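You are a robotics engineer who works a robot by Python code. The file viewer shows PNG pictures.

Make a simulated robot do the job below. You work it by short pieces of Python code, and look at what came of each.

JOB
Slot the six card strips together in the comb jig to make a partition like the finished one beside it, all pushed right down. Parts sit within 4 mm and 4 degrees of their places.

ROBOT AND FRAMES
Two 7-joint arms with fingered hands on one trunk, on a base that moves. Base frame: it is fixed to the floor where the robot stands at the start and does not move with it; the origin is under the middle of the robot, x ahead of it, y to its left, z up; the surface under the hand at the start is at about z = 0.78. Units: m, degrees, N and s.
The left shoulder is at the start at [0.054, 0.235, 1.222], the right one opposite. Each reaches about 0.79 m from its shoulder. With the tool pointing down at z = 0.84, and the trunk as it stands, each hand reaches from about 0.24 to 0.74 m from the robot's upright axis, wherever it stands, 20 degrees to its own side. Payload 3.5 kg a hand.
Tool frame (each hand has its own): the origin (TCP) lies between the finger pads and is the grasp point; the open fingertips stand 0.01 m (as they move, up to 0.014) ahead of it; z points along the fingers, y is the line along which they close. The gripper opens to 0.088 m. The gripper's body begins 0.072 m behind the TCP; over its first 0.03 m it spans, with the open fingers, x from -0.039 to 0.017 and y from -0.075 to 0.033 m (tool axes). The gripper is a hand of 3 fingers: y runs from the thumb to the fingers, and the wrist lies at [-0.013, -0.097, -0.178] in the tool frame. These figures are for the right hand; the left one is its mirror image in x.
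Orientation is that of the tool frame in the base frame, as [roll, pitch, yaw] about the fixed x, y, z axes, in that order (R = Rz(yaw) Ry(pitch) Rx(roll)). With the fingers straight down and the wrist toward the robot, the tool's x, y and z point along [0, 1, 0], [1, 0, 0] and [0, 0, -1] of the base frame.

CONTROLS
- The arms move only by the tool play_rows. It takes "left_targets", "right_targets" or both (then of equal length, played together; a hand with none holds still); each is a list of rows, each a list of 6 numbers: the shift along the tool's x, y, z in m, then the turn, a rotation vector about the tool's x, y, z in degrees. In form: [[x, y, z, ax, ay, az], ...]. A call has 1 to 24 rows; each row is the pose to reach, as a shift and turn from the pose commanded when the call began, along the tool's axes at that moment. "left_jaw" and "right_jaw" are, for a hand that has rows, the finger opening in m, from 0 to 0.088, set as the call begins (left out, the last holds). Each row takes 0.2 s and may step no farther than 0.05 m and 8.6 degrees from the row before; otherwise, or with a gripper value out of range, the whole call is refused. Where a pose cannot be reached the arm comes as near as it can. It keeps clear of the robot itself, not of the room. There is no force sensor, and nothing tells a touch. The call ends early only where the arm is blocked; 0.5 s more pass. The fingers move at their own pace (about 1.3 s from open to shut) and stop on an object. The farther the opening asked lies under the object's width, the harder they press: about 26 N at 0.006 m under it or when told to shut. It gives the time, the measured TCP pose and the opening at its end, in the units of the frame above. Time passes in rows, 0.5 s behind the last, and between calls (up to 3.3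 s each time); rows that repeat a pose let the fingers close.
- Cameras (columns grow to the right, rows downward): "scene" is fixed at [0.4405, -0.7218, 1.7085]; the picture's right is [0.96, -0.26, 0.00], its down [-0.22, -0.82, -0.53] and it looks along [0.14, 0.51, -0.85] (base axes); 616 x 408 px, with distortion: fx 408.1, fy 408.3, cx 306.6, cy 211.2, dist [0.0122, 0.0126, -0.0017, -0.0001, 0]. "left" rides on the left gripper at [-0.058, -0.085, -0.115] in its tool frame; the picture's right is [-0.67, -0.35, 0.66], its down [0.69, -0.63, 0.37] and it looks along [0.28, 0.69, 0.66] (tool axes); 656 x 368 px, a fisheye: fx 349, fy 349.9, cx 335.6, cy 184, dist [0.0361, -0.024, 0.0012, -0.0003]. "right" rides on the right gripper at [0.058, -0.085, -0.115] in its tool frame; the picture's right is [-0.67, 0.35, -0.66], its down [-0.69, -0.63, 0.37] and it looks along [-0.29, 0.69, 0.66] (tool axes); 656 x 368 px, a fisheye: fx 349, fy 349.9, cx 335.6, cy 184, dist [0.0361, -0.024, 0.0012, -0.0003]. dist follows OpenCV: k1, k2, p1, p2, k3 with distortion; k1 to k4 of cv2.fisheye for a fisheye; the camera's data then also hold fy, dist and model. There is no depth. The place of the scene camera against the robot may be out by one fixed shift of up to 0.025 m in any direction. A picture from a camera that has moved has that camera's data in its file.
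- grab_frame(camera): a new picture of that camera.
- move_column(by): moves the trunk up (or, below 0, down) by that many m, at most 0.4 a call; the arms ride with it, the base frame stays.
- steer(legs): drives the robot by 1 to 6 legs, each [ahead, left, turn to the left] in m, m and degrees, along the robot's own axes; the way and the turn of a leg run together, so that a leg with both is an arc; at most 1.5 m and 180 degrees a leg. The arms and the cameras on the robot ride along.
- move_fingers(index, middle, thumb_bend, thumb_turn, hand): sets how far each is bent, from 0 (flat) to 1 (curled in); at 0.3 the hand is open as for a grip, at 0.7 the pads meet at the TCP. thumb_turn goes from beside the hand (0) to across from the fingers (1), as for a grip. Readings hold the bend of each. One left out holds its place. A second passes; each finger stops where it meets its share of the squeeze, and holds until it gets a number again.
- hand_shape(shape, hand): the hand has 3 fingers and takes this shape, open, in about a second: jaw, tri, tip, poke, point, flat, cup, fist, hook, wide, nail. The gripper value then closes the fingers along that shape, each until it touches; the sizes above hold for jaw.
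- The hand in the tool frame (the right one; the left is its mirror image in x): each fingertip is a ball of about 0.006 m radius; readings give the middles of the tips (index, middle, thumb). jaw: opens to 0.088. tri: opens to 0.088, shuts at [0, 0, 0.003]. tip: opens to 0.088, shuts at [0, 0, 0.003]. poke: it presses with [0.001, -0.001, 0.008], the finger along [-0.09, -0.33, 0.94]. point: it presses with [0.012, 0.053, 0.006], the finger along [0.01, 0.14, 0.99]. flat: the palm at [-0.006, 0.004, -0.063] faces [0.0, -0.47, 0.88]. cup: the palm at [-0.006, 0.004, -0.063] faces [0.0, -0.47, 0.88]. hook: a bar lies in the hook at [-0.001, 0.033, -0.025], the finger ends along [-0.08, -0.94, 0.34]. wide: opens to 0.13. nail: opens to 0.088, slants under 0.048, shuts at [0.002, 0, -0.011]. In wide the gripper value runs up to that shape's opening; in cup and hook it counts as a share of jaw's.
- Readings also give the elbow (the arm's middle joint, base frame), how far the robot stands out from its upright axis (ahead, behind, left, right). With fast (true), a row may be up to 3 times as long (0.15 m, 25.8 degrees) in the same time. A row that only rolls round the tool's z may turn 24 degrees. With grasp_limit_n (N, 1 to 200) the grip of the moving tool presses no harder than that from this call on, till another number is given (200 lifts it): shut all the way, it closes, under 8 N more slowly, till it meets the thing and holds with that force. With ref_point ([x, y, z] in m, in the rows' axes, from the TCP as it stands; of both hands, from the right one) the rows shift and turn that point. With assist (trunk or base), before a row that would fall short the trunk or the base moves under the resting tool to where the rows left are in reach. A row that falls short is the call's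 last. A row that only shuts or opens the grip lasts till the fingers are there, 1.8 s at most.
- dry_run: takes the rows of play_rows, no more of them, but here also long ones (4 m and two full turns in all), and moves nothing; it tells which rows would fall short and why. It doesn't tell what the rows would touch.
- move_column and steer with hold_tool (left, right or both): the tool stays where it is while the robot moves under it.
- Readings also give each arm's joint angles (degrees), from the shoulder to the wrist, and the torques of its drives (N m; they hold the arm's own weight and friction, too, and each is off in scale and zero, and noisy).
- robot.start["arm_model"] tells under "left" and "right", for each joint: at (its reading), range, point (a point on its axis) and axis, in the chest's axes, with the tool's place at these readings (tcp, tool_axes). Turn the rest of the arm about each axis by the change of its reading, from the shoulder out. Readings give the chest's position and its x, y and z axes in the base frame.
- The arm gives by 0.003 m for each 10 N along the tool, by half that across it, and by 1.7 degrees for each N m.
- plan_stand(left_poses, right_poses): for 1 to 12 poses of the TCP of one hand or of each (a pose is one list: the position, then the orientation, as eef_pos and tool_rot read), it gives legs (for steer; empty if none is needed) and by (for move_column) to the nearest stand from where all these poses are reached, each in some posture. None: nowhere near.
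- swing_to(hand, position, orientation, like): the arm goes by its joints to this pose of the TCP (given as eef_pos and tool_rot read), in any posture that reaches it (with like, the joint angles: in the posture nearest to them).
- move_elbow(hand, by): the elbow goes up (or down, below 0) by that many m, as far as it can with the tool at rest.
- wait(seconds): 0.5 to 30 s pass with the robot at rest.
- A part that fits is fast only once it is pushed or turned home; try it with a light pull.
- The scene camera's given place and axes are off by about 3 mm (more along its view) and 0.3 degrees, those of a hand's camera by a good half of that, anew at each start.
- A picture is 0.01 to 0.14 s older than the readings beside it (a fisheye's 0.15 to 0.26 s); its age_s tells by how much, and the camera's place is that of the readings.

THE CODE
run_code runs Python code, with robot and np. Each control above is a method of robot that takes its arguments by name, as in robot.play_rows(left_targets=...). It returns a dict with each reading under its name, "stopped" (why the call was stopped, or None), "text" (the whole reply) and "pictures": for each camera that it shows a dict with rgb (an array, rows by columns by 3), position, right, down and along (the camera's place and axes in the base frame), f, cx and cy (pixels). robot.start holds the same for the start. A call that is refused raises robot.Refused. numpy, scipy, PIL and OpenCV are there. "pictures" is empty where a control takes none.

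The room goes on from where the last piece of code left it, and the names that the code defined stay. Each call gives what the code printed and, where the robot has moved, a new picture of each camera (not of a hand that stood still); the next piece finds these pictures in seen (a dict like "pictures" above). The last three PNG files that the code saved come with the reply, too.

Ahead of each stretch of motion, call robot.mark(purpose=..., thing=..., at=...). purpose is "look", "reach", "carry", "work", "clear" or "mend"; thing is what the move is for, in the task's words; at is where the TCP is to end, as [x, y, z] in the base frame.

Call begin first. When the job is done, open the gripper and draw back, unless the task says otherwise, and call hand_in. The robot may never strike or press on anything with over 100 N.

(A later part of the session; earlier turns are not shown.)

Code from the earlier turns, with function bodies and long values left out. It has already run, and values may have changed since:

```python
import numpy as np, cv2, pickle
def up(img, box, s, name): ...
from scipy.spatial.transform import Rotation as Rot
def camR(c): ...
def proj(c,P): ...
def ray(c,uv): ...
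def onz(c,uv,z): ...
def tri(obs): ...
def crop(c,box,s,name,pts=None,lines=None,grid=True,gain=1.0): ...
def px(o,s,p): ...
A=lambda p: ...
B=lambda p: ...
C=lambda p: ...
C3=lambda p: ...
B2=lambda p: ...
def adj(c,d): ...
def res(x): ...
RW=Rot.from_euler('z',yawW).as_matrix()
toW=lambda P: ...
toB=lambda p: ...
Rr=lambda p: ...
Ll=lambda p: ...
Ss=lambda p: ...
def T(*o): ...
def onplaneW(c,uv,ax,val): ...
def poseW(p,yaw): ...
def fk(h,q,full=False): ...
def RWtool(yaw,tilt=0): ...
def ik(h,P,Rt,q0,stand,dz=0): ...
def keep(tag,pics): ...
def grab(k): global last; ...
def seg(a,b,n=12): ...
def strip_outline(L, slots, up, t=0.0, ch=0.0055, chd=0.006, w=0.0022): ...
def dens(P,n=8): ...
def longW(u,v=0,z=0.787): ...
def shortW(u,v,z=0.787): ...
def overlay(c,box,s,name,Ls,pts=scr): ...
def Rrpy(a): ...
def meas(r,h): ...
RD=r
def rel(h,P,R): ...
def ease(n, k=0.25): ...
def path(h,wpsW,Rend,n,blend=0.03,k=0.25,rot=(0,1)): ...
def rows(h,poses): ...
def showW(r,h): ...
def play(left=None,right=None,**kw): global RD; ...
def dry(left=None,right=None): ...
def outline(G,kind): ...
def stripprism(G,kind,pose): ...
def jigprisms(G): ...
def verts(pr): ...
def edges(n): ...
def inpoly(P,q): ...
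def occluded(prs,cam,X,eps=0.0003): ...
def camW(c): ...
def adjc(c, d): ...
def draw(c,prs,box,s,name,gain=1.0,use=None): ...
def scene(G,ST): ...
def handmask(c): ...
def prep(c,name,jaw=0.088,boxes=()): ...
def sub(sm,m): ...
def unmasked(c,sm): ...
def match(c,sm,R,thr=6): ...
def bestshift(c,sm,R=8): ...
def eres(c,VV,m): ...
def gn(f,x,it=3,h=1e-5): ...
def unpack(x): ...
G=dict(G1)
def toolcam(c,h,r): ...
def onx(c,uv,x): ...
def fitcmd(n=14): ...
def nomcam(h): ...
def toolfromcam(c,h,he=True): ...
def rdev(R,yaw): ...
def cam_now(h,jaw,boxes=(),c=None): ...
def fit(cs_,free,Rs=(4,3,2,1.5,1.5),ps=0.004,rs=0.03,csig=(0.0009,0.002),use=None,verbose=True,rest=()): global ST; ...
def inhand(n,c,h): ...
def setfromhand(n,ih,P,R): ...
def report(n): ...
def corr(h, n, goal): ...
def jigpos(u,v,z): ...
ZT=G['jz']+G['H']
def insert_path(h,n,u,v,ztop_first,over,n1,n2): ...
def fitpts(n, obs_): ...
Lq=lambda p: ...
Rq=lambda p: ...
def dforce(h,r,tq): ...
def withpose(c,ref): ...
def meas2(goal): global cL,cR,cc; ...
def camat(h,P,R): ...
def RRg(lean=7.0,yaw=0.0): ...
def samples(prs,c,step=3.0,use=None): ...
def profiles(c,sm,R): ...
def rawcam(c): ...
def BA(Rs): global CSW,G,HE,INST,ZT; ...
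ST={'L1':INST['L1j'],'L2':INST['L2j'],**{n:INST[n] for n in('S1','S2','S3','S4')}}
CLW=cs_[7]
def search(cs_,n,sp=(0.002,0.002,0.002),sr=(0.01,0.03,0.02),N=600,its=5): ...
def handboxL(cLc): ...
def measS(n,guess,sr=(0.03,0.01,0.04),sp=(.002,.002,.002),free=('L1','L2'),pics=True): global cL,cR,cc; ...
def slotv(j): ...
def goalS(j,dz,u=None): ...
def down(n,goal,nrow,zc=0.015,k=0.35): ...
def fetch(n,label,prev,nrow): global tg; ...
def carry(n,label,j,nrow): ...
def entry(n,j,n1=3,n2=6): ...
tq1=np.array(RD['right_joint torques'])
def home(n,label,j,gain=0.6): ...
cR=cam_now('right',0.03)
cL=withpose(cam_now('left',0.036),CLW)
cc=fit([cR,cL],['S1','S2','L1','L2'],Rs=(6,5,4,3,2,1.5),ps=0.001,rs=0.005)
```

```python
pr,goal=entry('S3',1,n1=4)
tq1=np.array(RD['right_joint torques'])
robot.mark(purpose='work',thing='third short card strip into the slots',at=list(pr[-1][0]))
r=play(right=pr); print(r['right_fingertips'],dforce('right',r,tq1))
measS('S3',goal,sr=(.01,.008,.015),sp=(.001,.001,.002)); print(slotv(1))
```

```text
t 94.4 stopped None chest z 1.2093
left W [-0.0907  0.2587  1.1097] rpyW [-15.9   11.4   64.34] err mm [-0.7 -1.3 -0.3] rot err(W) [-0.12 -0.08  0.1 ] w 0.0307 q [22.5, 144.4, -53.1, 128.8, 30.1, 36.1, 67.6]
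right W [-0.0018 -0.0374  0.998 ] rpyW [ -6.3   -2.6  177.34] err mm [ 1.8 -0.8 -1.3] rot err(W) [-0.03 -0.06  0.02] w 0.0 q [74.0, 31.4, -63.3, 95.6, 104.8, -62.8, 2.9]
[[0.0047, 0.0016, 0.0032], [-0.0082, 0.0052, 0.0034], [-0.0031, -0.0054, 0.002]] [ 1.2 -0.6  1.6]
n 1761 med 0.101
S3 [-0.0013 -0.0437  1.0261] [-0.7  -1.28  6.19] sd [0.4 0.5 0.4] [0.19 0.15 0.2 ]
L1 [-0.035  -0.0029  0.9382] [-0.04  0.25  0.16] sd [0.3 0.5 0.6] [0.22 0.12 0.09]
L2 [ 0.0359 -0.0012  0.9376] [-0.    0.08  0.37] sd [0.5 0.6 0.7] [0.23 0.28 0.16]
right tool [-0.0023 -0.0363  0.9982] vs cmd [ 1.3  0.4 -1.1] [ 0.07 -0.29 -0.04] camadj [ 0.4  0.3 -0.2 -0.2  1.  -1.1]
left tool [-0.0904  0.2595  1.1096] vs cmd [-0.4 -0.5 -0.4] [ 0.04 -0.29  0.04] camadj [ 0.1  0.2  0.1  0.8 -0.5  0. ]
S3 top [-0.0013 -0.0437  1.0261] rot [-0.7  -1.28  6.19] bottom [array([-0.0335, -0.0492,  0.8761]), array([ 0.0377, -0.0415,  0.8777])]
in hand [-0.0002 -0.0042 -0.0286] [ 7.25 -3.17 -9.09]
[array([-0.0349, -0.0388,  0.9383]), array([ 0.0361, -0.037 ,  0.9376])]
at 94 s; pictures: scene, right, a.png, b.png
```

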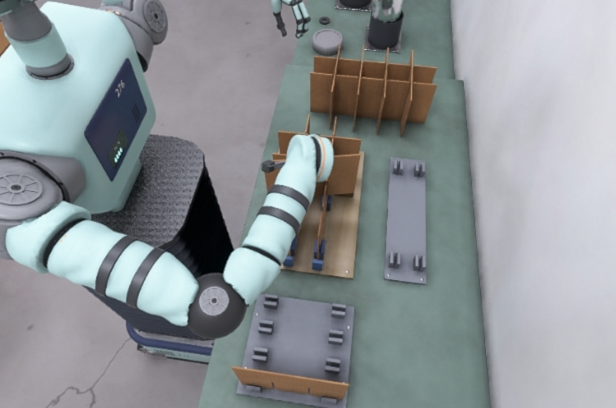

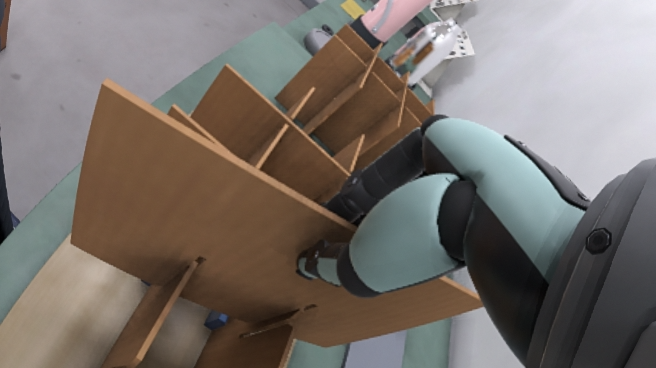

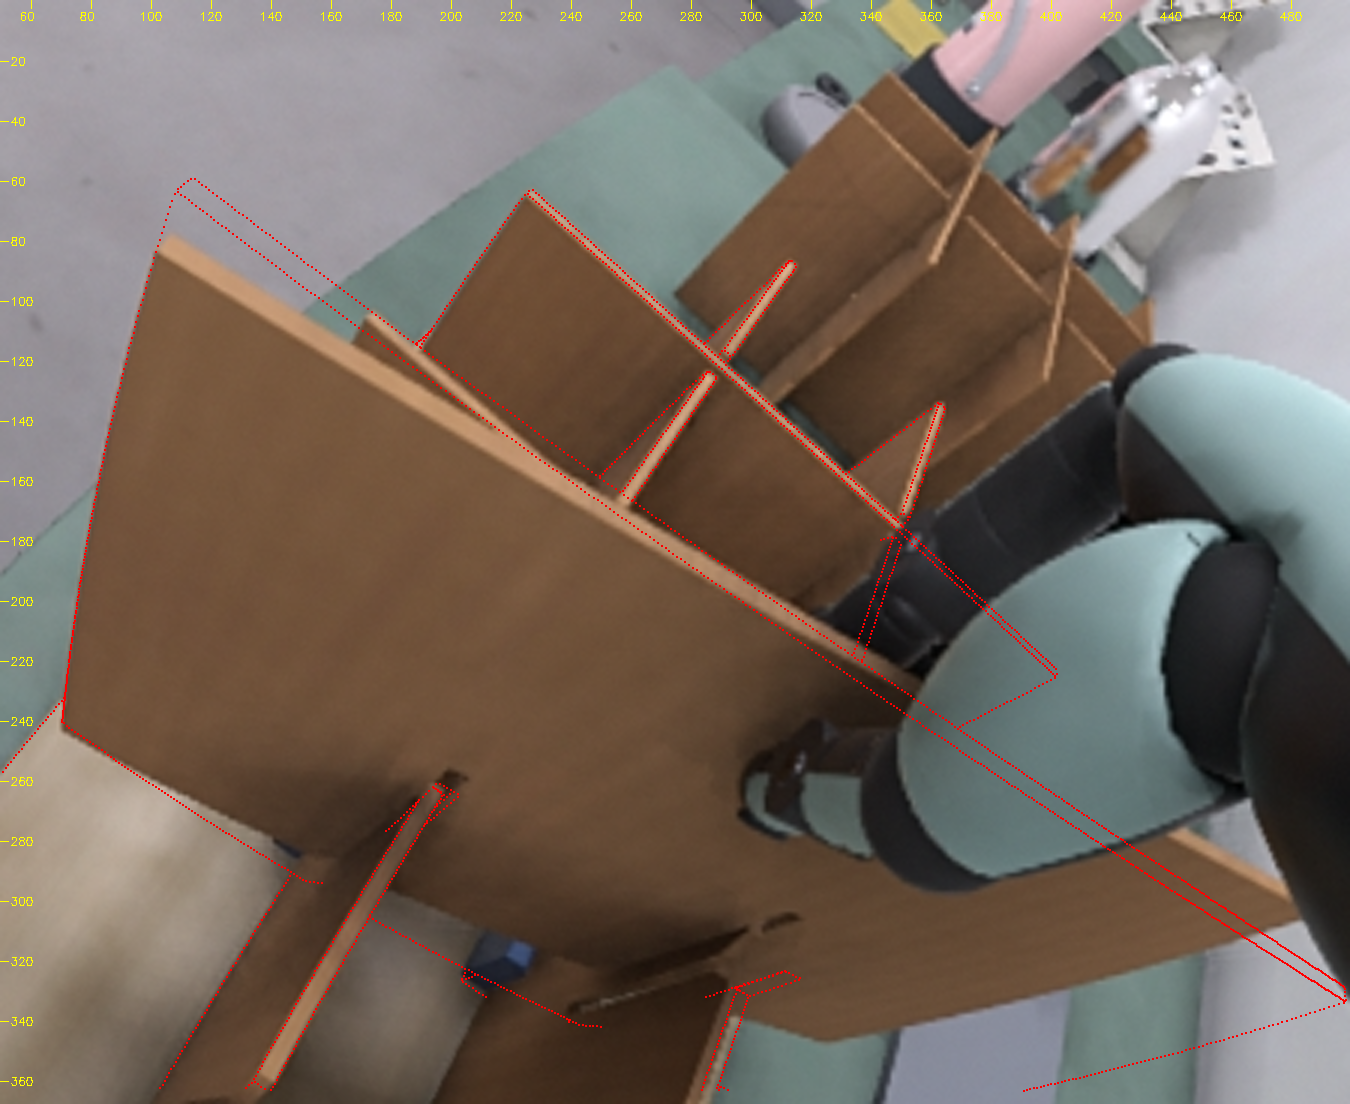

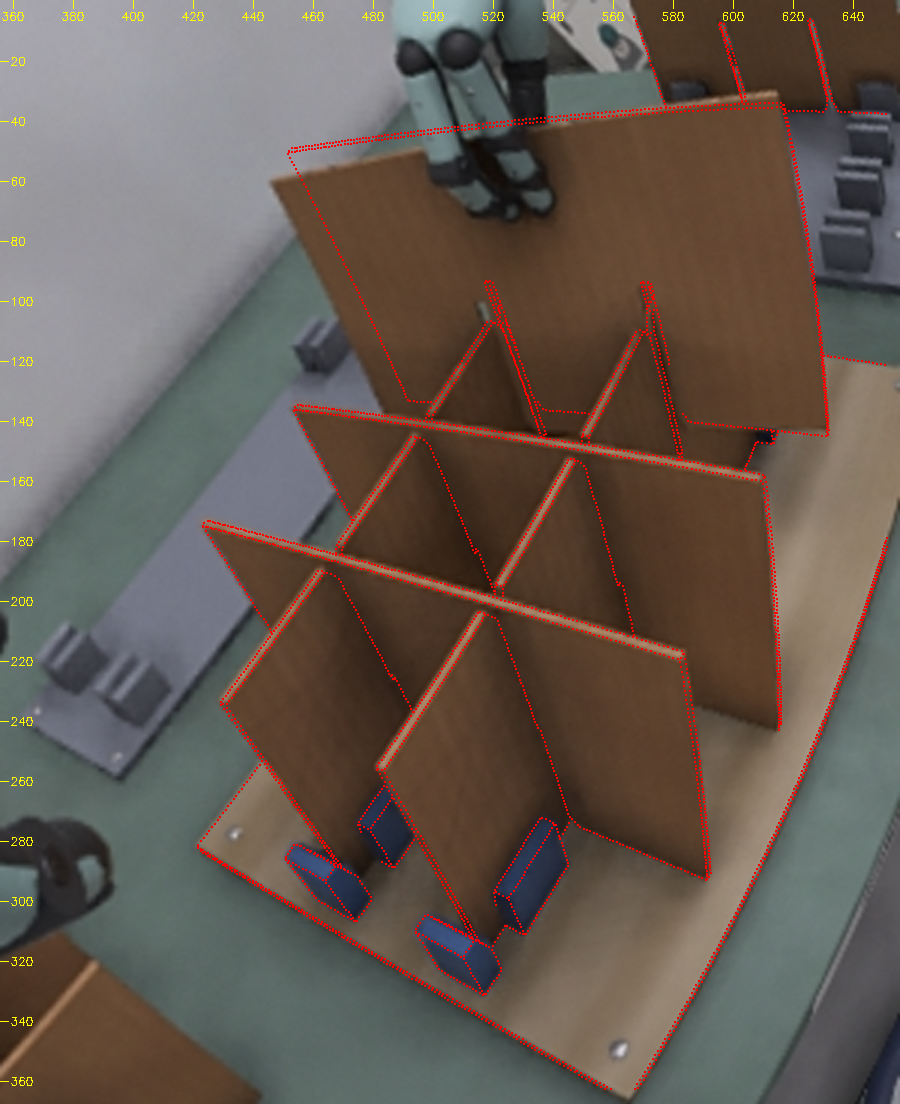

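```python
Rq=lambda p:px((50,0),3,p); Lq=lambda p:px((356,0),3,p); hs=G['LS']/2; Hh=G['H']
fitpts('S3',[(cc[0],(-hs,0,0),Rq((164,243))),(cc[0],(-hs,0,-Hh),Rq((62,730))),(cc[0],(hs,0,-Hh),Rq((830,1040))),(cc[0],(-G['p']/2,0,-0.075),Rq((455,776))),(cc[0],(G['p']/2,0,-0.075),Rq((795,917))),(cc[1],(hs,0,0),Lq((271,181))),(cc[1],(-hs,0,0),Lq((777,94))),(cc[1],(-hs,0,-Hh),Lq((828,434)))])
report('S3')
measS('S3',ST['S3'][1].copy(),sr=(.006,.006,.008),sp=(.001,.001,.001)); print(slotv(1)); print(RD['right_bend'])
```

```text
[-1.1  0.2 -0.2 -0.5 -0.8  1.4  1.8 -1.   0.2 -0.4 -0.1  0.7 -0.6  0.9 -0.5 -1.1]
S3 top [ 0.0007 -0.0378  1.0233] rot [ 1.16 -0.2  13.29] bottom [array([-0.034 , -0.043 ,  0.8738]), array([ 0.0358, -0.0265,  0.8742])]
n 2211 med 0.092
S3 [ 0.0004 -0.0386  1.024 ] [ 1.19 -0.28 13.59] sd [0.3 0.3 0.3] [0.11 0.11 0.09]
L1 [-0.0346 -0.0032  0.9381] [-0.01  0.32  0.25] sd [0.2 0.4 0.6] [0.21 0.12 0.09]
L2 [ 0.0356 -0.0015  0.9373] [0.09 0.02 0.18] sd [0.4 0.4 0.6] [0.21 0.26 0.14]
right tool [-0.0021 -0.0385  0.9995] vs cmd [ 1.5 -1.9  0.2] [ 0.06 -0.32  0.05] camadj [ 0.4  0.3 -0.5  0.7  0.1 -0.8]
left tool [-0.0899  0.2594  1.1095] vs cmd [ 0.1 -0.6 -0.5] [ 0.05 -0.22  0.03] camadj [ 0.1  0.2  0.   0.5 -0.3 -0.1]
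S3 top [ 0.0004 -0.0386  1.024 ] rot [ 1.19 -0.28 13.59] bottom [array([-0.0341, -0.0439,  0.8745]), array([ 0.0356, -0.0271,  0.875 ])]
in hand [-0.0015  0.0027 -0.0244] [  5.5   -1.67 -16.37]
[array([-0.0344, -0.0391,  0.9381]), array([ 0.0357, -0.0373,  0.9372])]
[0.71, 0.7, 0.7, 1.0]
at 94 s; pictures: a.png, b.png
```

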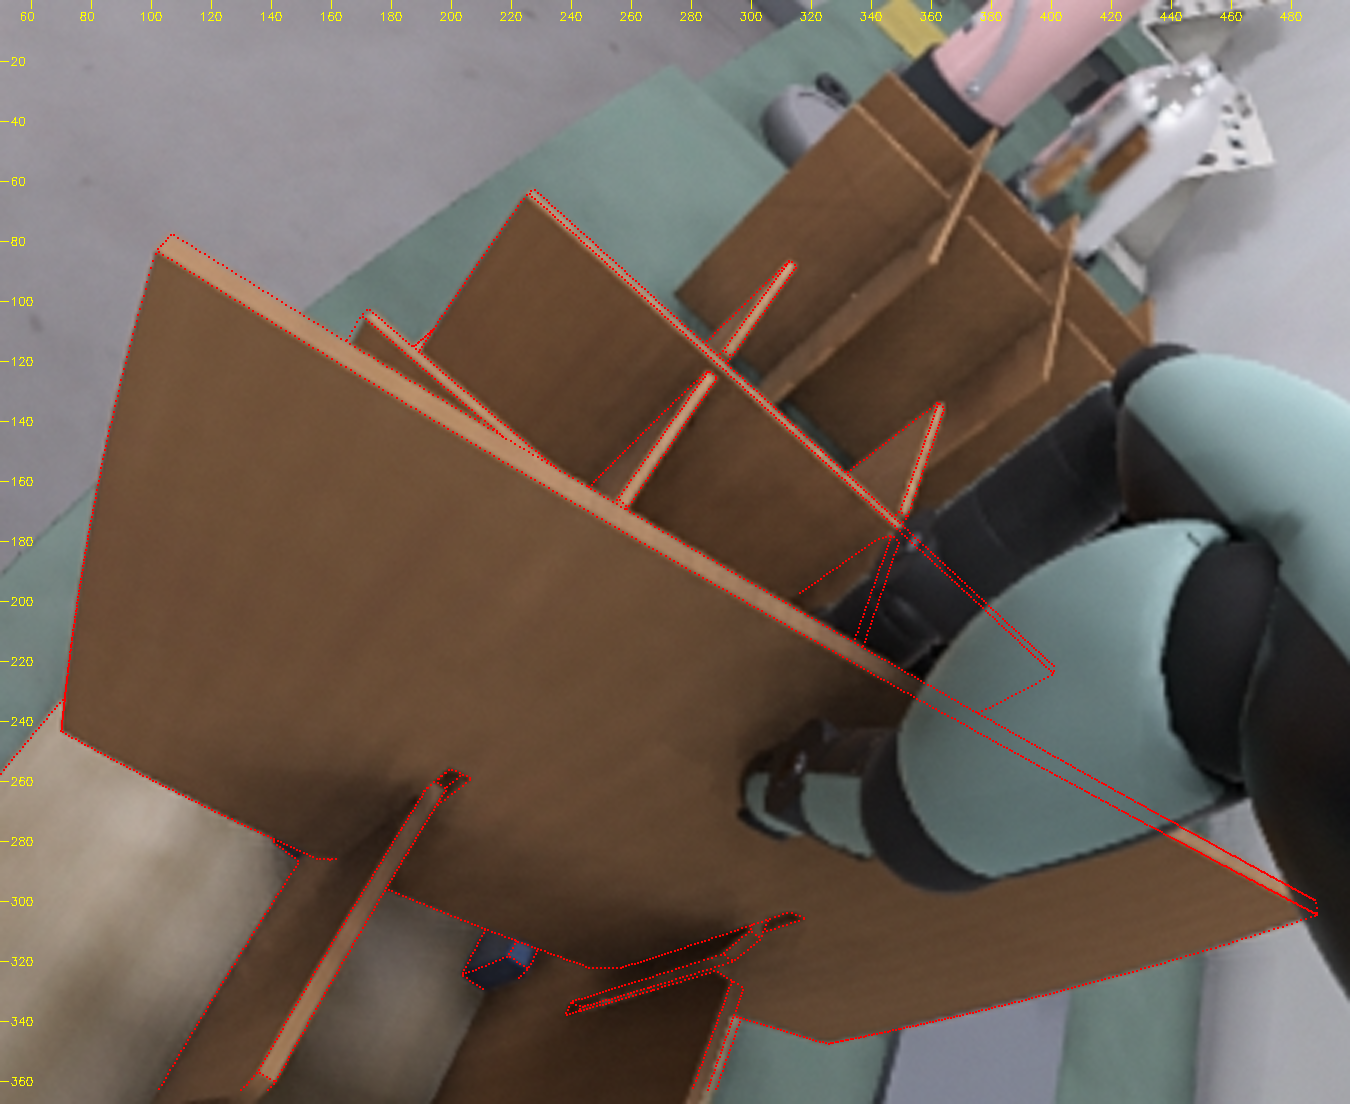

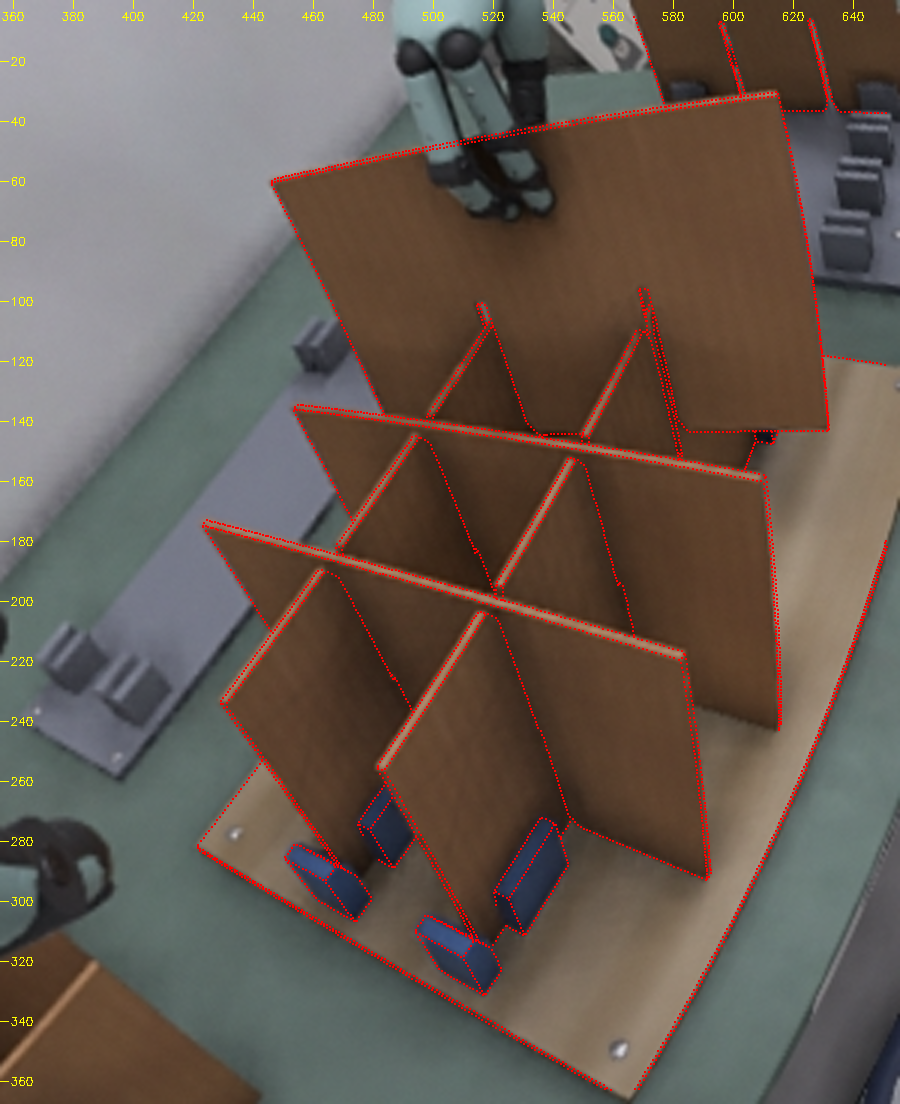

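```python
goal=goalS(1,0.083); print(goal)
Pn,Rn=corr('right','S3',goal)
pr=path('right',[Pn],Rn,6,k=0.4)
d=robot.dry_run(right_targets=rows('right',pr)); print(d['text'][:40])
robot.mark(purpose='mend',thing='third short card strip',at=list(toB(Pn)))
r=play(right=pr); print(r['right_fingertips'],r['right_bend'],dforce('right',r,tq1))
measS('S3',goal+[0,0,0,0,0,0.04],sr=(.02,.01,.07),sp=(.0015,.002,.002)); print(slotv(1))
```

```text
[ 0.0004 -0.0382  1.021   0.      0.      0.0139]
every row is in reach
right fingertips a
t 95.9 stopped None chest z 1.2093
left W [-0.0907  0.2586  1.1097] rpyW [-15.9   11.4   64.34] err mm [-0.7 -1.4 -0.3] rot err(W) [-0.12 -0.08  0.1 ] w 0.0307 q [22.5, 144.4, -53.0, 128.8, 30.1, 36.1, 67.6]
right W [-0.0026 -0.0356  0.9971] rpyW [ -5.    -2.7  164.44] err mm [0.7 0.3 0.8] rot err(W) [-0.12 -0.01 -0.02] w 0.0 q [75.5, 32.7, -66.5, 101.1, 90.4, -60.3, 25.0]
[[0.0047, 0.0016, 0.0032], [-0.0078, 0.007, 0.003], [-0.0016, -0.0061, 0.0021]] [0.71, 0.7, 0.71, 1.0] [0.7 0.4 0.2]
n 2239 med 0.1
S3 [ 0.0021 -0.0364  1.021 ] [0.01 0.97 2.44] sd [0.3 0.3 0.3] [0.12 0.11 0.09]
L1 [-0.0349 -0.0026  0.938 ] [0.03 0.17 0.31] sd [0.3 0.5 0.6] [0.22 0.12 0.09]
L2 [ 0.0359 -0.002   0.9376] [ 0.07 -0.02  0.24] sd [0.4 0.4 0.6] [0.21 0.24 0.16]
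right tool [-0.0006 -0.0364  0.9966] vs cmd [ 2.6 -0.6  0.4] [-0.07 -0.19  0.16] camadj [-0.1 -0.1 -0.4  0.3  0.2 -0.9]
left tool [-0.0885  0.2602  1.1093] vs cmd [ 1.5  0.2 -0.7] [-0.08 -0.01  0.04] camadj [-0.1  0.4  0.3  0.5  0.8 -0.5]
S3 top [ 0.0021 -0.0364  1.021 ] rot [0.01 0.97 2.44] bottom [array([-0.0362, -0.038 ,  0.8724]), array([ 0.0354, -0.0349,  0.8712])]
in hand [-0.0016  0.0029 -0.0243] [  5.58  -0.75 -17.86]
[array([-0.0347, -0.0384,  0.9379]), array([ 0.0361, -0.0378,  0.9375])]
at 96 s; pictures: scene, right, a.png, b.png
```

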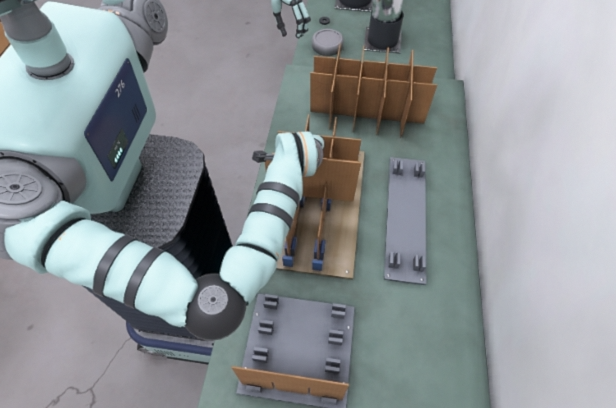

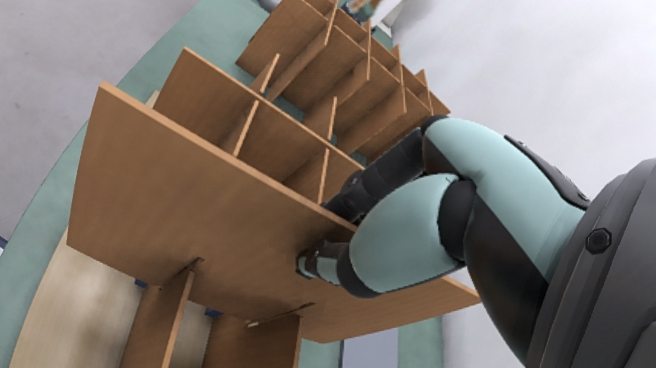

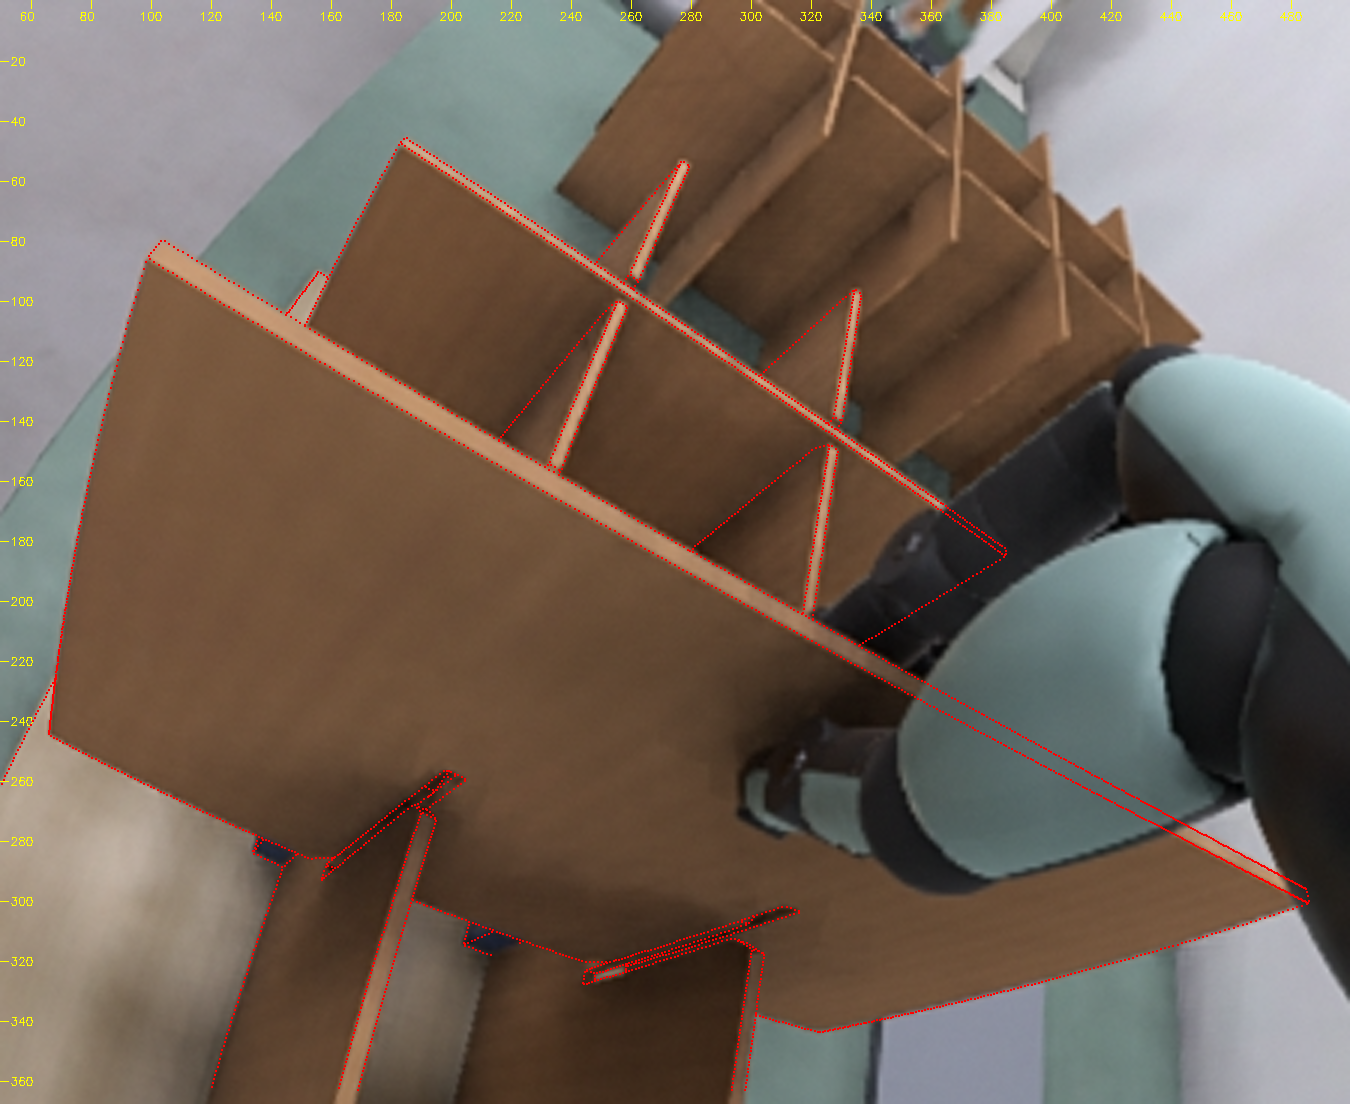

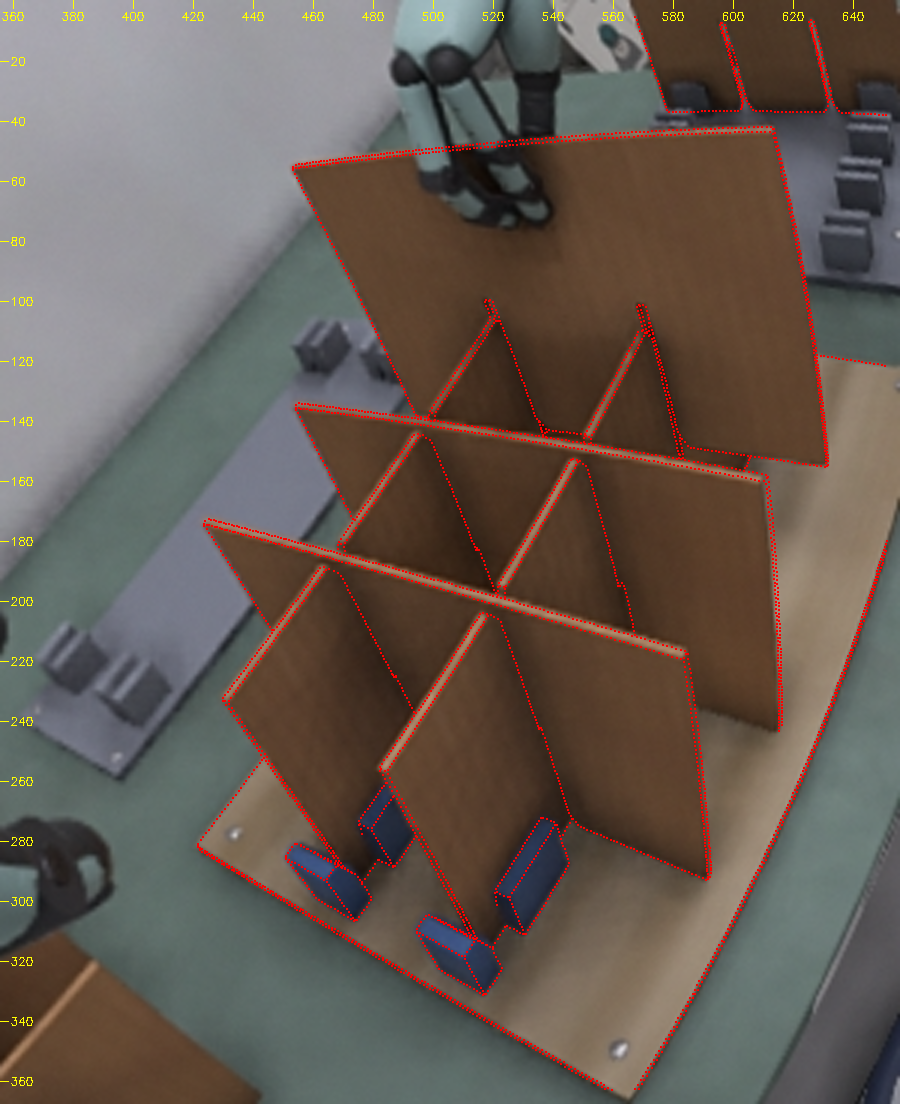

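```python
g1=goalS(1,0.080); g1[5]-=np.radians(0.5); g1[1]-=0.0003; g1[4]=np.radians(0.3); g2=g1.copy(); g2[2]=ZT+0.064
P1,R1=corr('right','S3',g1); P2,R2=corr('right','S3',g2)
pr=path('right',[P1],R1,2,k=0.4)+[(toB(P1+(P2-P1)*s),R2) for s in(0.3,0.7,1.0)]
robot.mark(purpose='work',thing='third short card strip right down',at=list(pr[-1][0]-[0,0,0.066]))
r=play(right=pr); F=dforce('right',r,tq1); print(r['right_fingertips'],r['right_bend'],F)
measS('S3',g2,sr=(.01,.01,.02),sp=(.001,.001,.003)); print(slotv(1),g2)
```

```text
t 97.4 stopped None chest z 1.2093
left W [-0.0908  0.2586  1.1097] rpyW [-15.9   11.4   64.34] err mm [-0.8 -1.4 -0.3] rot err(W) [-0.12 -0.08  0.1 ] w 0.0307 q [22.5, 144.4, -53.0, 128.8, 30.1, 36.1, 67.6]
right W [-0.0039 -0.0378  0.9768] rpyW [ -5.4   -2.1  161.84] err mm [ 0.6 -0.1 -0.4] rot err(W) [ 0.11 -0.03 -0.01] w 0.0 q [73.3, 32.4, -67.8, 102.4, 83.7, -59.1, 29.5]
[[0.0047, 0.0016, 0.0032], [-0.0086, 0.0063, 0.0029], [-0.0009, -0.0059, 0.0021]] [0.71, 0.7, 0.72, 1.0] [ 0.3 -1.6  1.3]
n 2227 med 0.102
S3 [-0.0014 -0.0399  1.0015] [ 0.72 -0.43 -1.13] sd [0.3 0.3 0.3] [0.12 0.11 0.1 ]
L1 [-0.0369 -0.0025  0.9376] [0.09 0.12 0.25] sd [0.3 0.5 0.5] [0.21 0.27 0.1 ]
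L2 [ 0.0356 -0.0022  0.9373] [ 0.02 -0.05  0.22] sd [0.4 0.5 0.5] [0.19 0.27 0.15]
right tool [-0.003  -0.0397  0.9773] vs cmd [ 1.5 -2.1  0.1] [ 0.07 -0.14  0.05] camadj [-0.1  0.2  0.1  1.2 -0.3 -0.2]
left tool [-0.0888  0.26    1.1099] vs cmd [ 1.2 -0.  -0.1] [-0.03 -0.01  0.04] camadj [ 0.2  0.3  0.3  0.2  0.6 -0.2]
S3 top [-0.0014 -0.0399  1.0015] rot [ 0.72 -0.43 -1.13] bottom [array([-0.0361, -0.0374,  0.852 ]), array([ 0.0356, -0.0388,  0.8525])]
in hand [-0.0007  0.0026 -0.0242] [  4.87  -1.48 -17.08]
[array([-0.0367, -0.0384,  0.9375]), array([ 0.0358, -0.0381,  0.9373])] [ 0.0006 -0.0384  1.002   0.      0.0052 -0.0033]
at 97 s; pictures: scene, right, a.png, b.png
```

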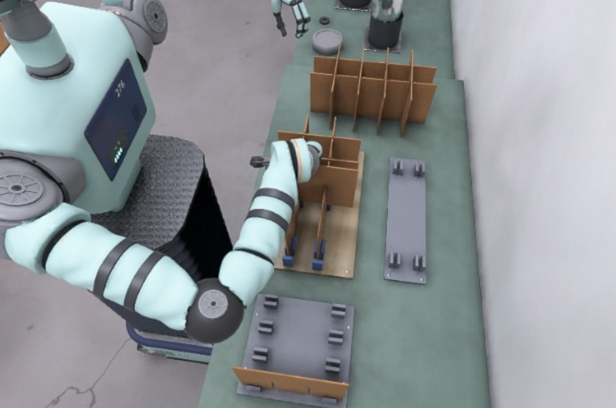

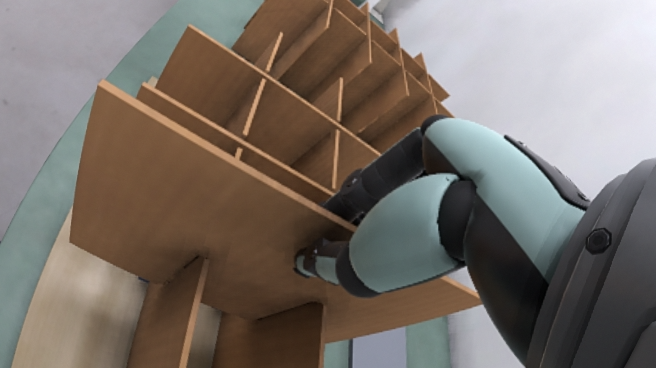

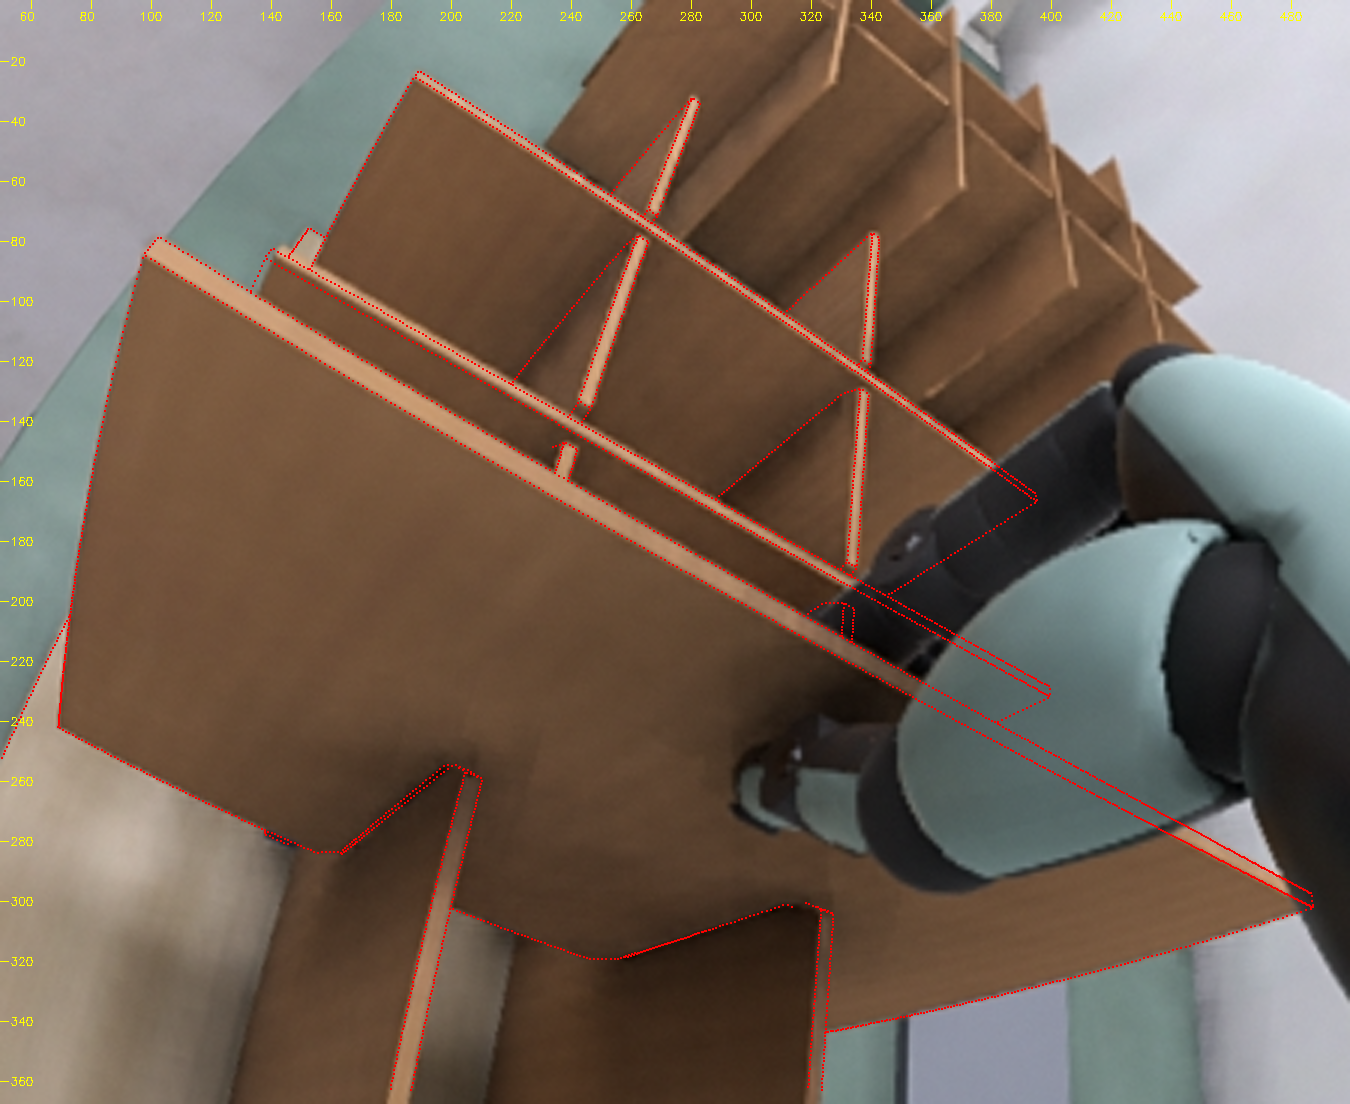

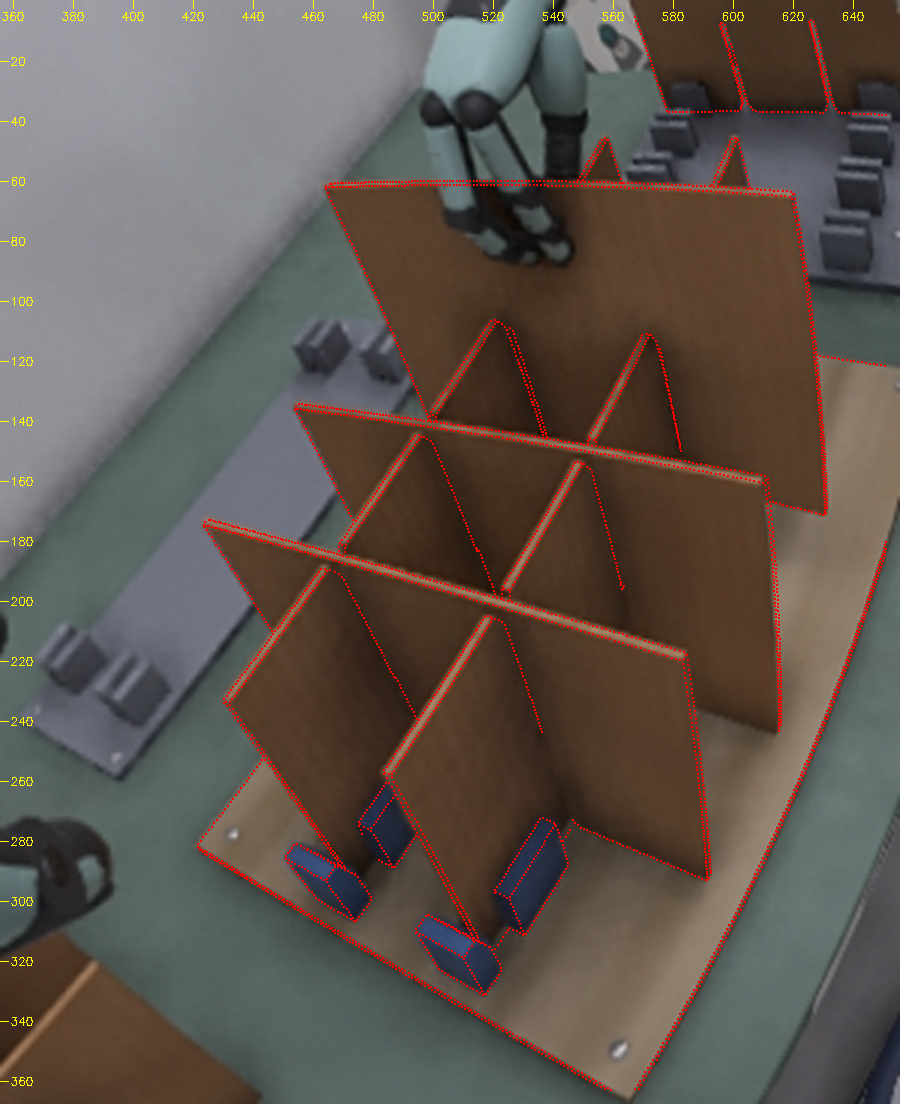

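```python
goal=goalS(1,-0.002); p=ST['S3'][1]; z=goal[2]; goal=p+(goal-p)*0.8; goal[2]=z
pr=down('S3',goal,8)
r=play(right=pr); F=dforce('right',r,tq1); print(r['right_fingertips'],F)
measS('S3',goalS(1,0),sr=(.005,.005,.01),sp=(.001,.001,.003),free=('L1','L2','S1','S2'))
```

```text
t 99.4 stopped None chest z 1.2094
left W [-0.0907  0.2587  1.1096] rpyW [-15.9   11.4   64.34] err mm [-0.7 -1.3 -0.4] rot err(W) [-0.12 -0.08  0.1 ] w 0.0307 q [22.5, 144.4, -53.0, 128.8, 30.1, 36.0, 67.6]
right W [-0.0029 -0.037   0.9135] rpyW [ -4.7   -1.9  162.74] err mm [ 1.  -0.4  1.9] rot err(W) [-0.04 -0.35 -0.14] w 0.0 q [67.1, 29.2, -70.6, 96.9, 78.4, -54.2, 22.7]
[[0.0047, 0.0016, 0.0032], [-0.0086, 0.0063, 0.0029], [-0.0009, -0.0059, 0.0021]] [4.2 0.9 3. ]
n 2176 med 0.112
S3 [-0.001 -0.039  0.938] [ 0.04 -0.32 -1.96] sd [0.3 0.4 0.4] [0.2  0.13 0.12]
L1 [-0.0363 -0.0019  0.9376] [ 0.18 -0.11  0.23] sd [0.3 0.5 0.5] [0.18 0.21 0.11]
L2 [ 0.0359 -0.0024  0.9377] [ 0.04 -0.07  0.23] sd [0.6 0.6 0.5] [0.16 0.27 0.19]
S1 [-0.0009  0.1053  0.9378] [-0.06 -0.1  -0.16] sd [0.7 0.4 0.4] [0.26 0.21 0.18]
S2 [-0.0003  0.0334  0.938 ] [0.01 0.18 0.54] sd [0.3 0.5 0.4] [0.27 0.16 0.21]
right tool [-0.0023 -0.0391  0.9135] vs cmd [ 1.6 -2.5  1.8] [ 0.03 -0.63 -0.05] camadj [ 0.5 -0.1  0.  -0.   0.2  0.8]
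left tool [-0.0906  0.2594  1.1103] vs cmd [-0.6 -0.6  0.3] [ 0.07 -0.22  0.13] camadj [-0.1 -0.1 -0.1  0.1 -0.9 -0.1]
S3 top [-0.001 -0.039  0.938] rot [ 0.04 -0.32 -1.96] bottom [array([-0.0359, -0.0377,  0.7885]), array([ 0.0357, -0.0401,  0.7889])]
in hand [-0.0005  0.0026 -0.0244] [  4.95  -1.32 -15.29]
at 99 s; pictures: scene, right, a.png, b.png
```

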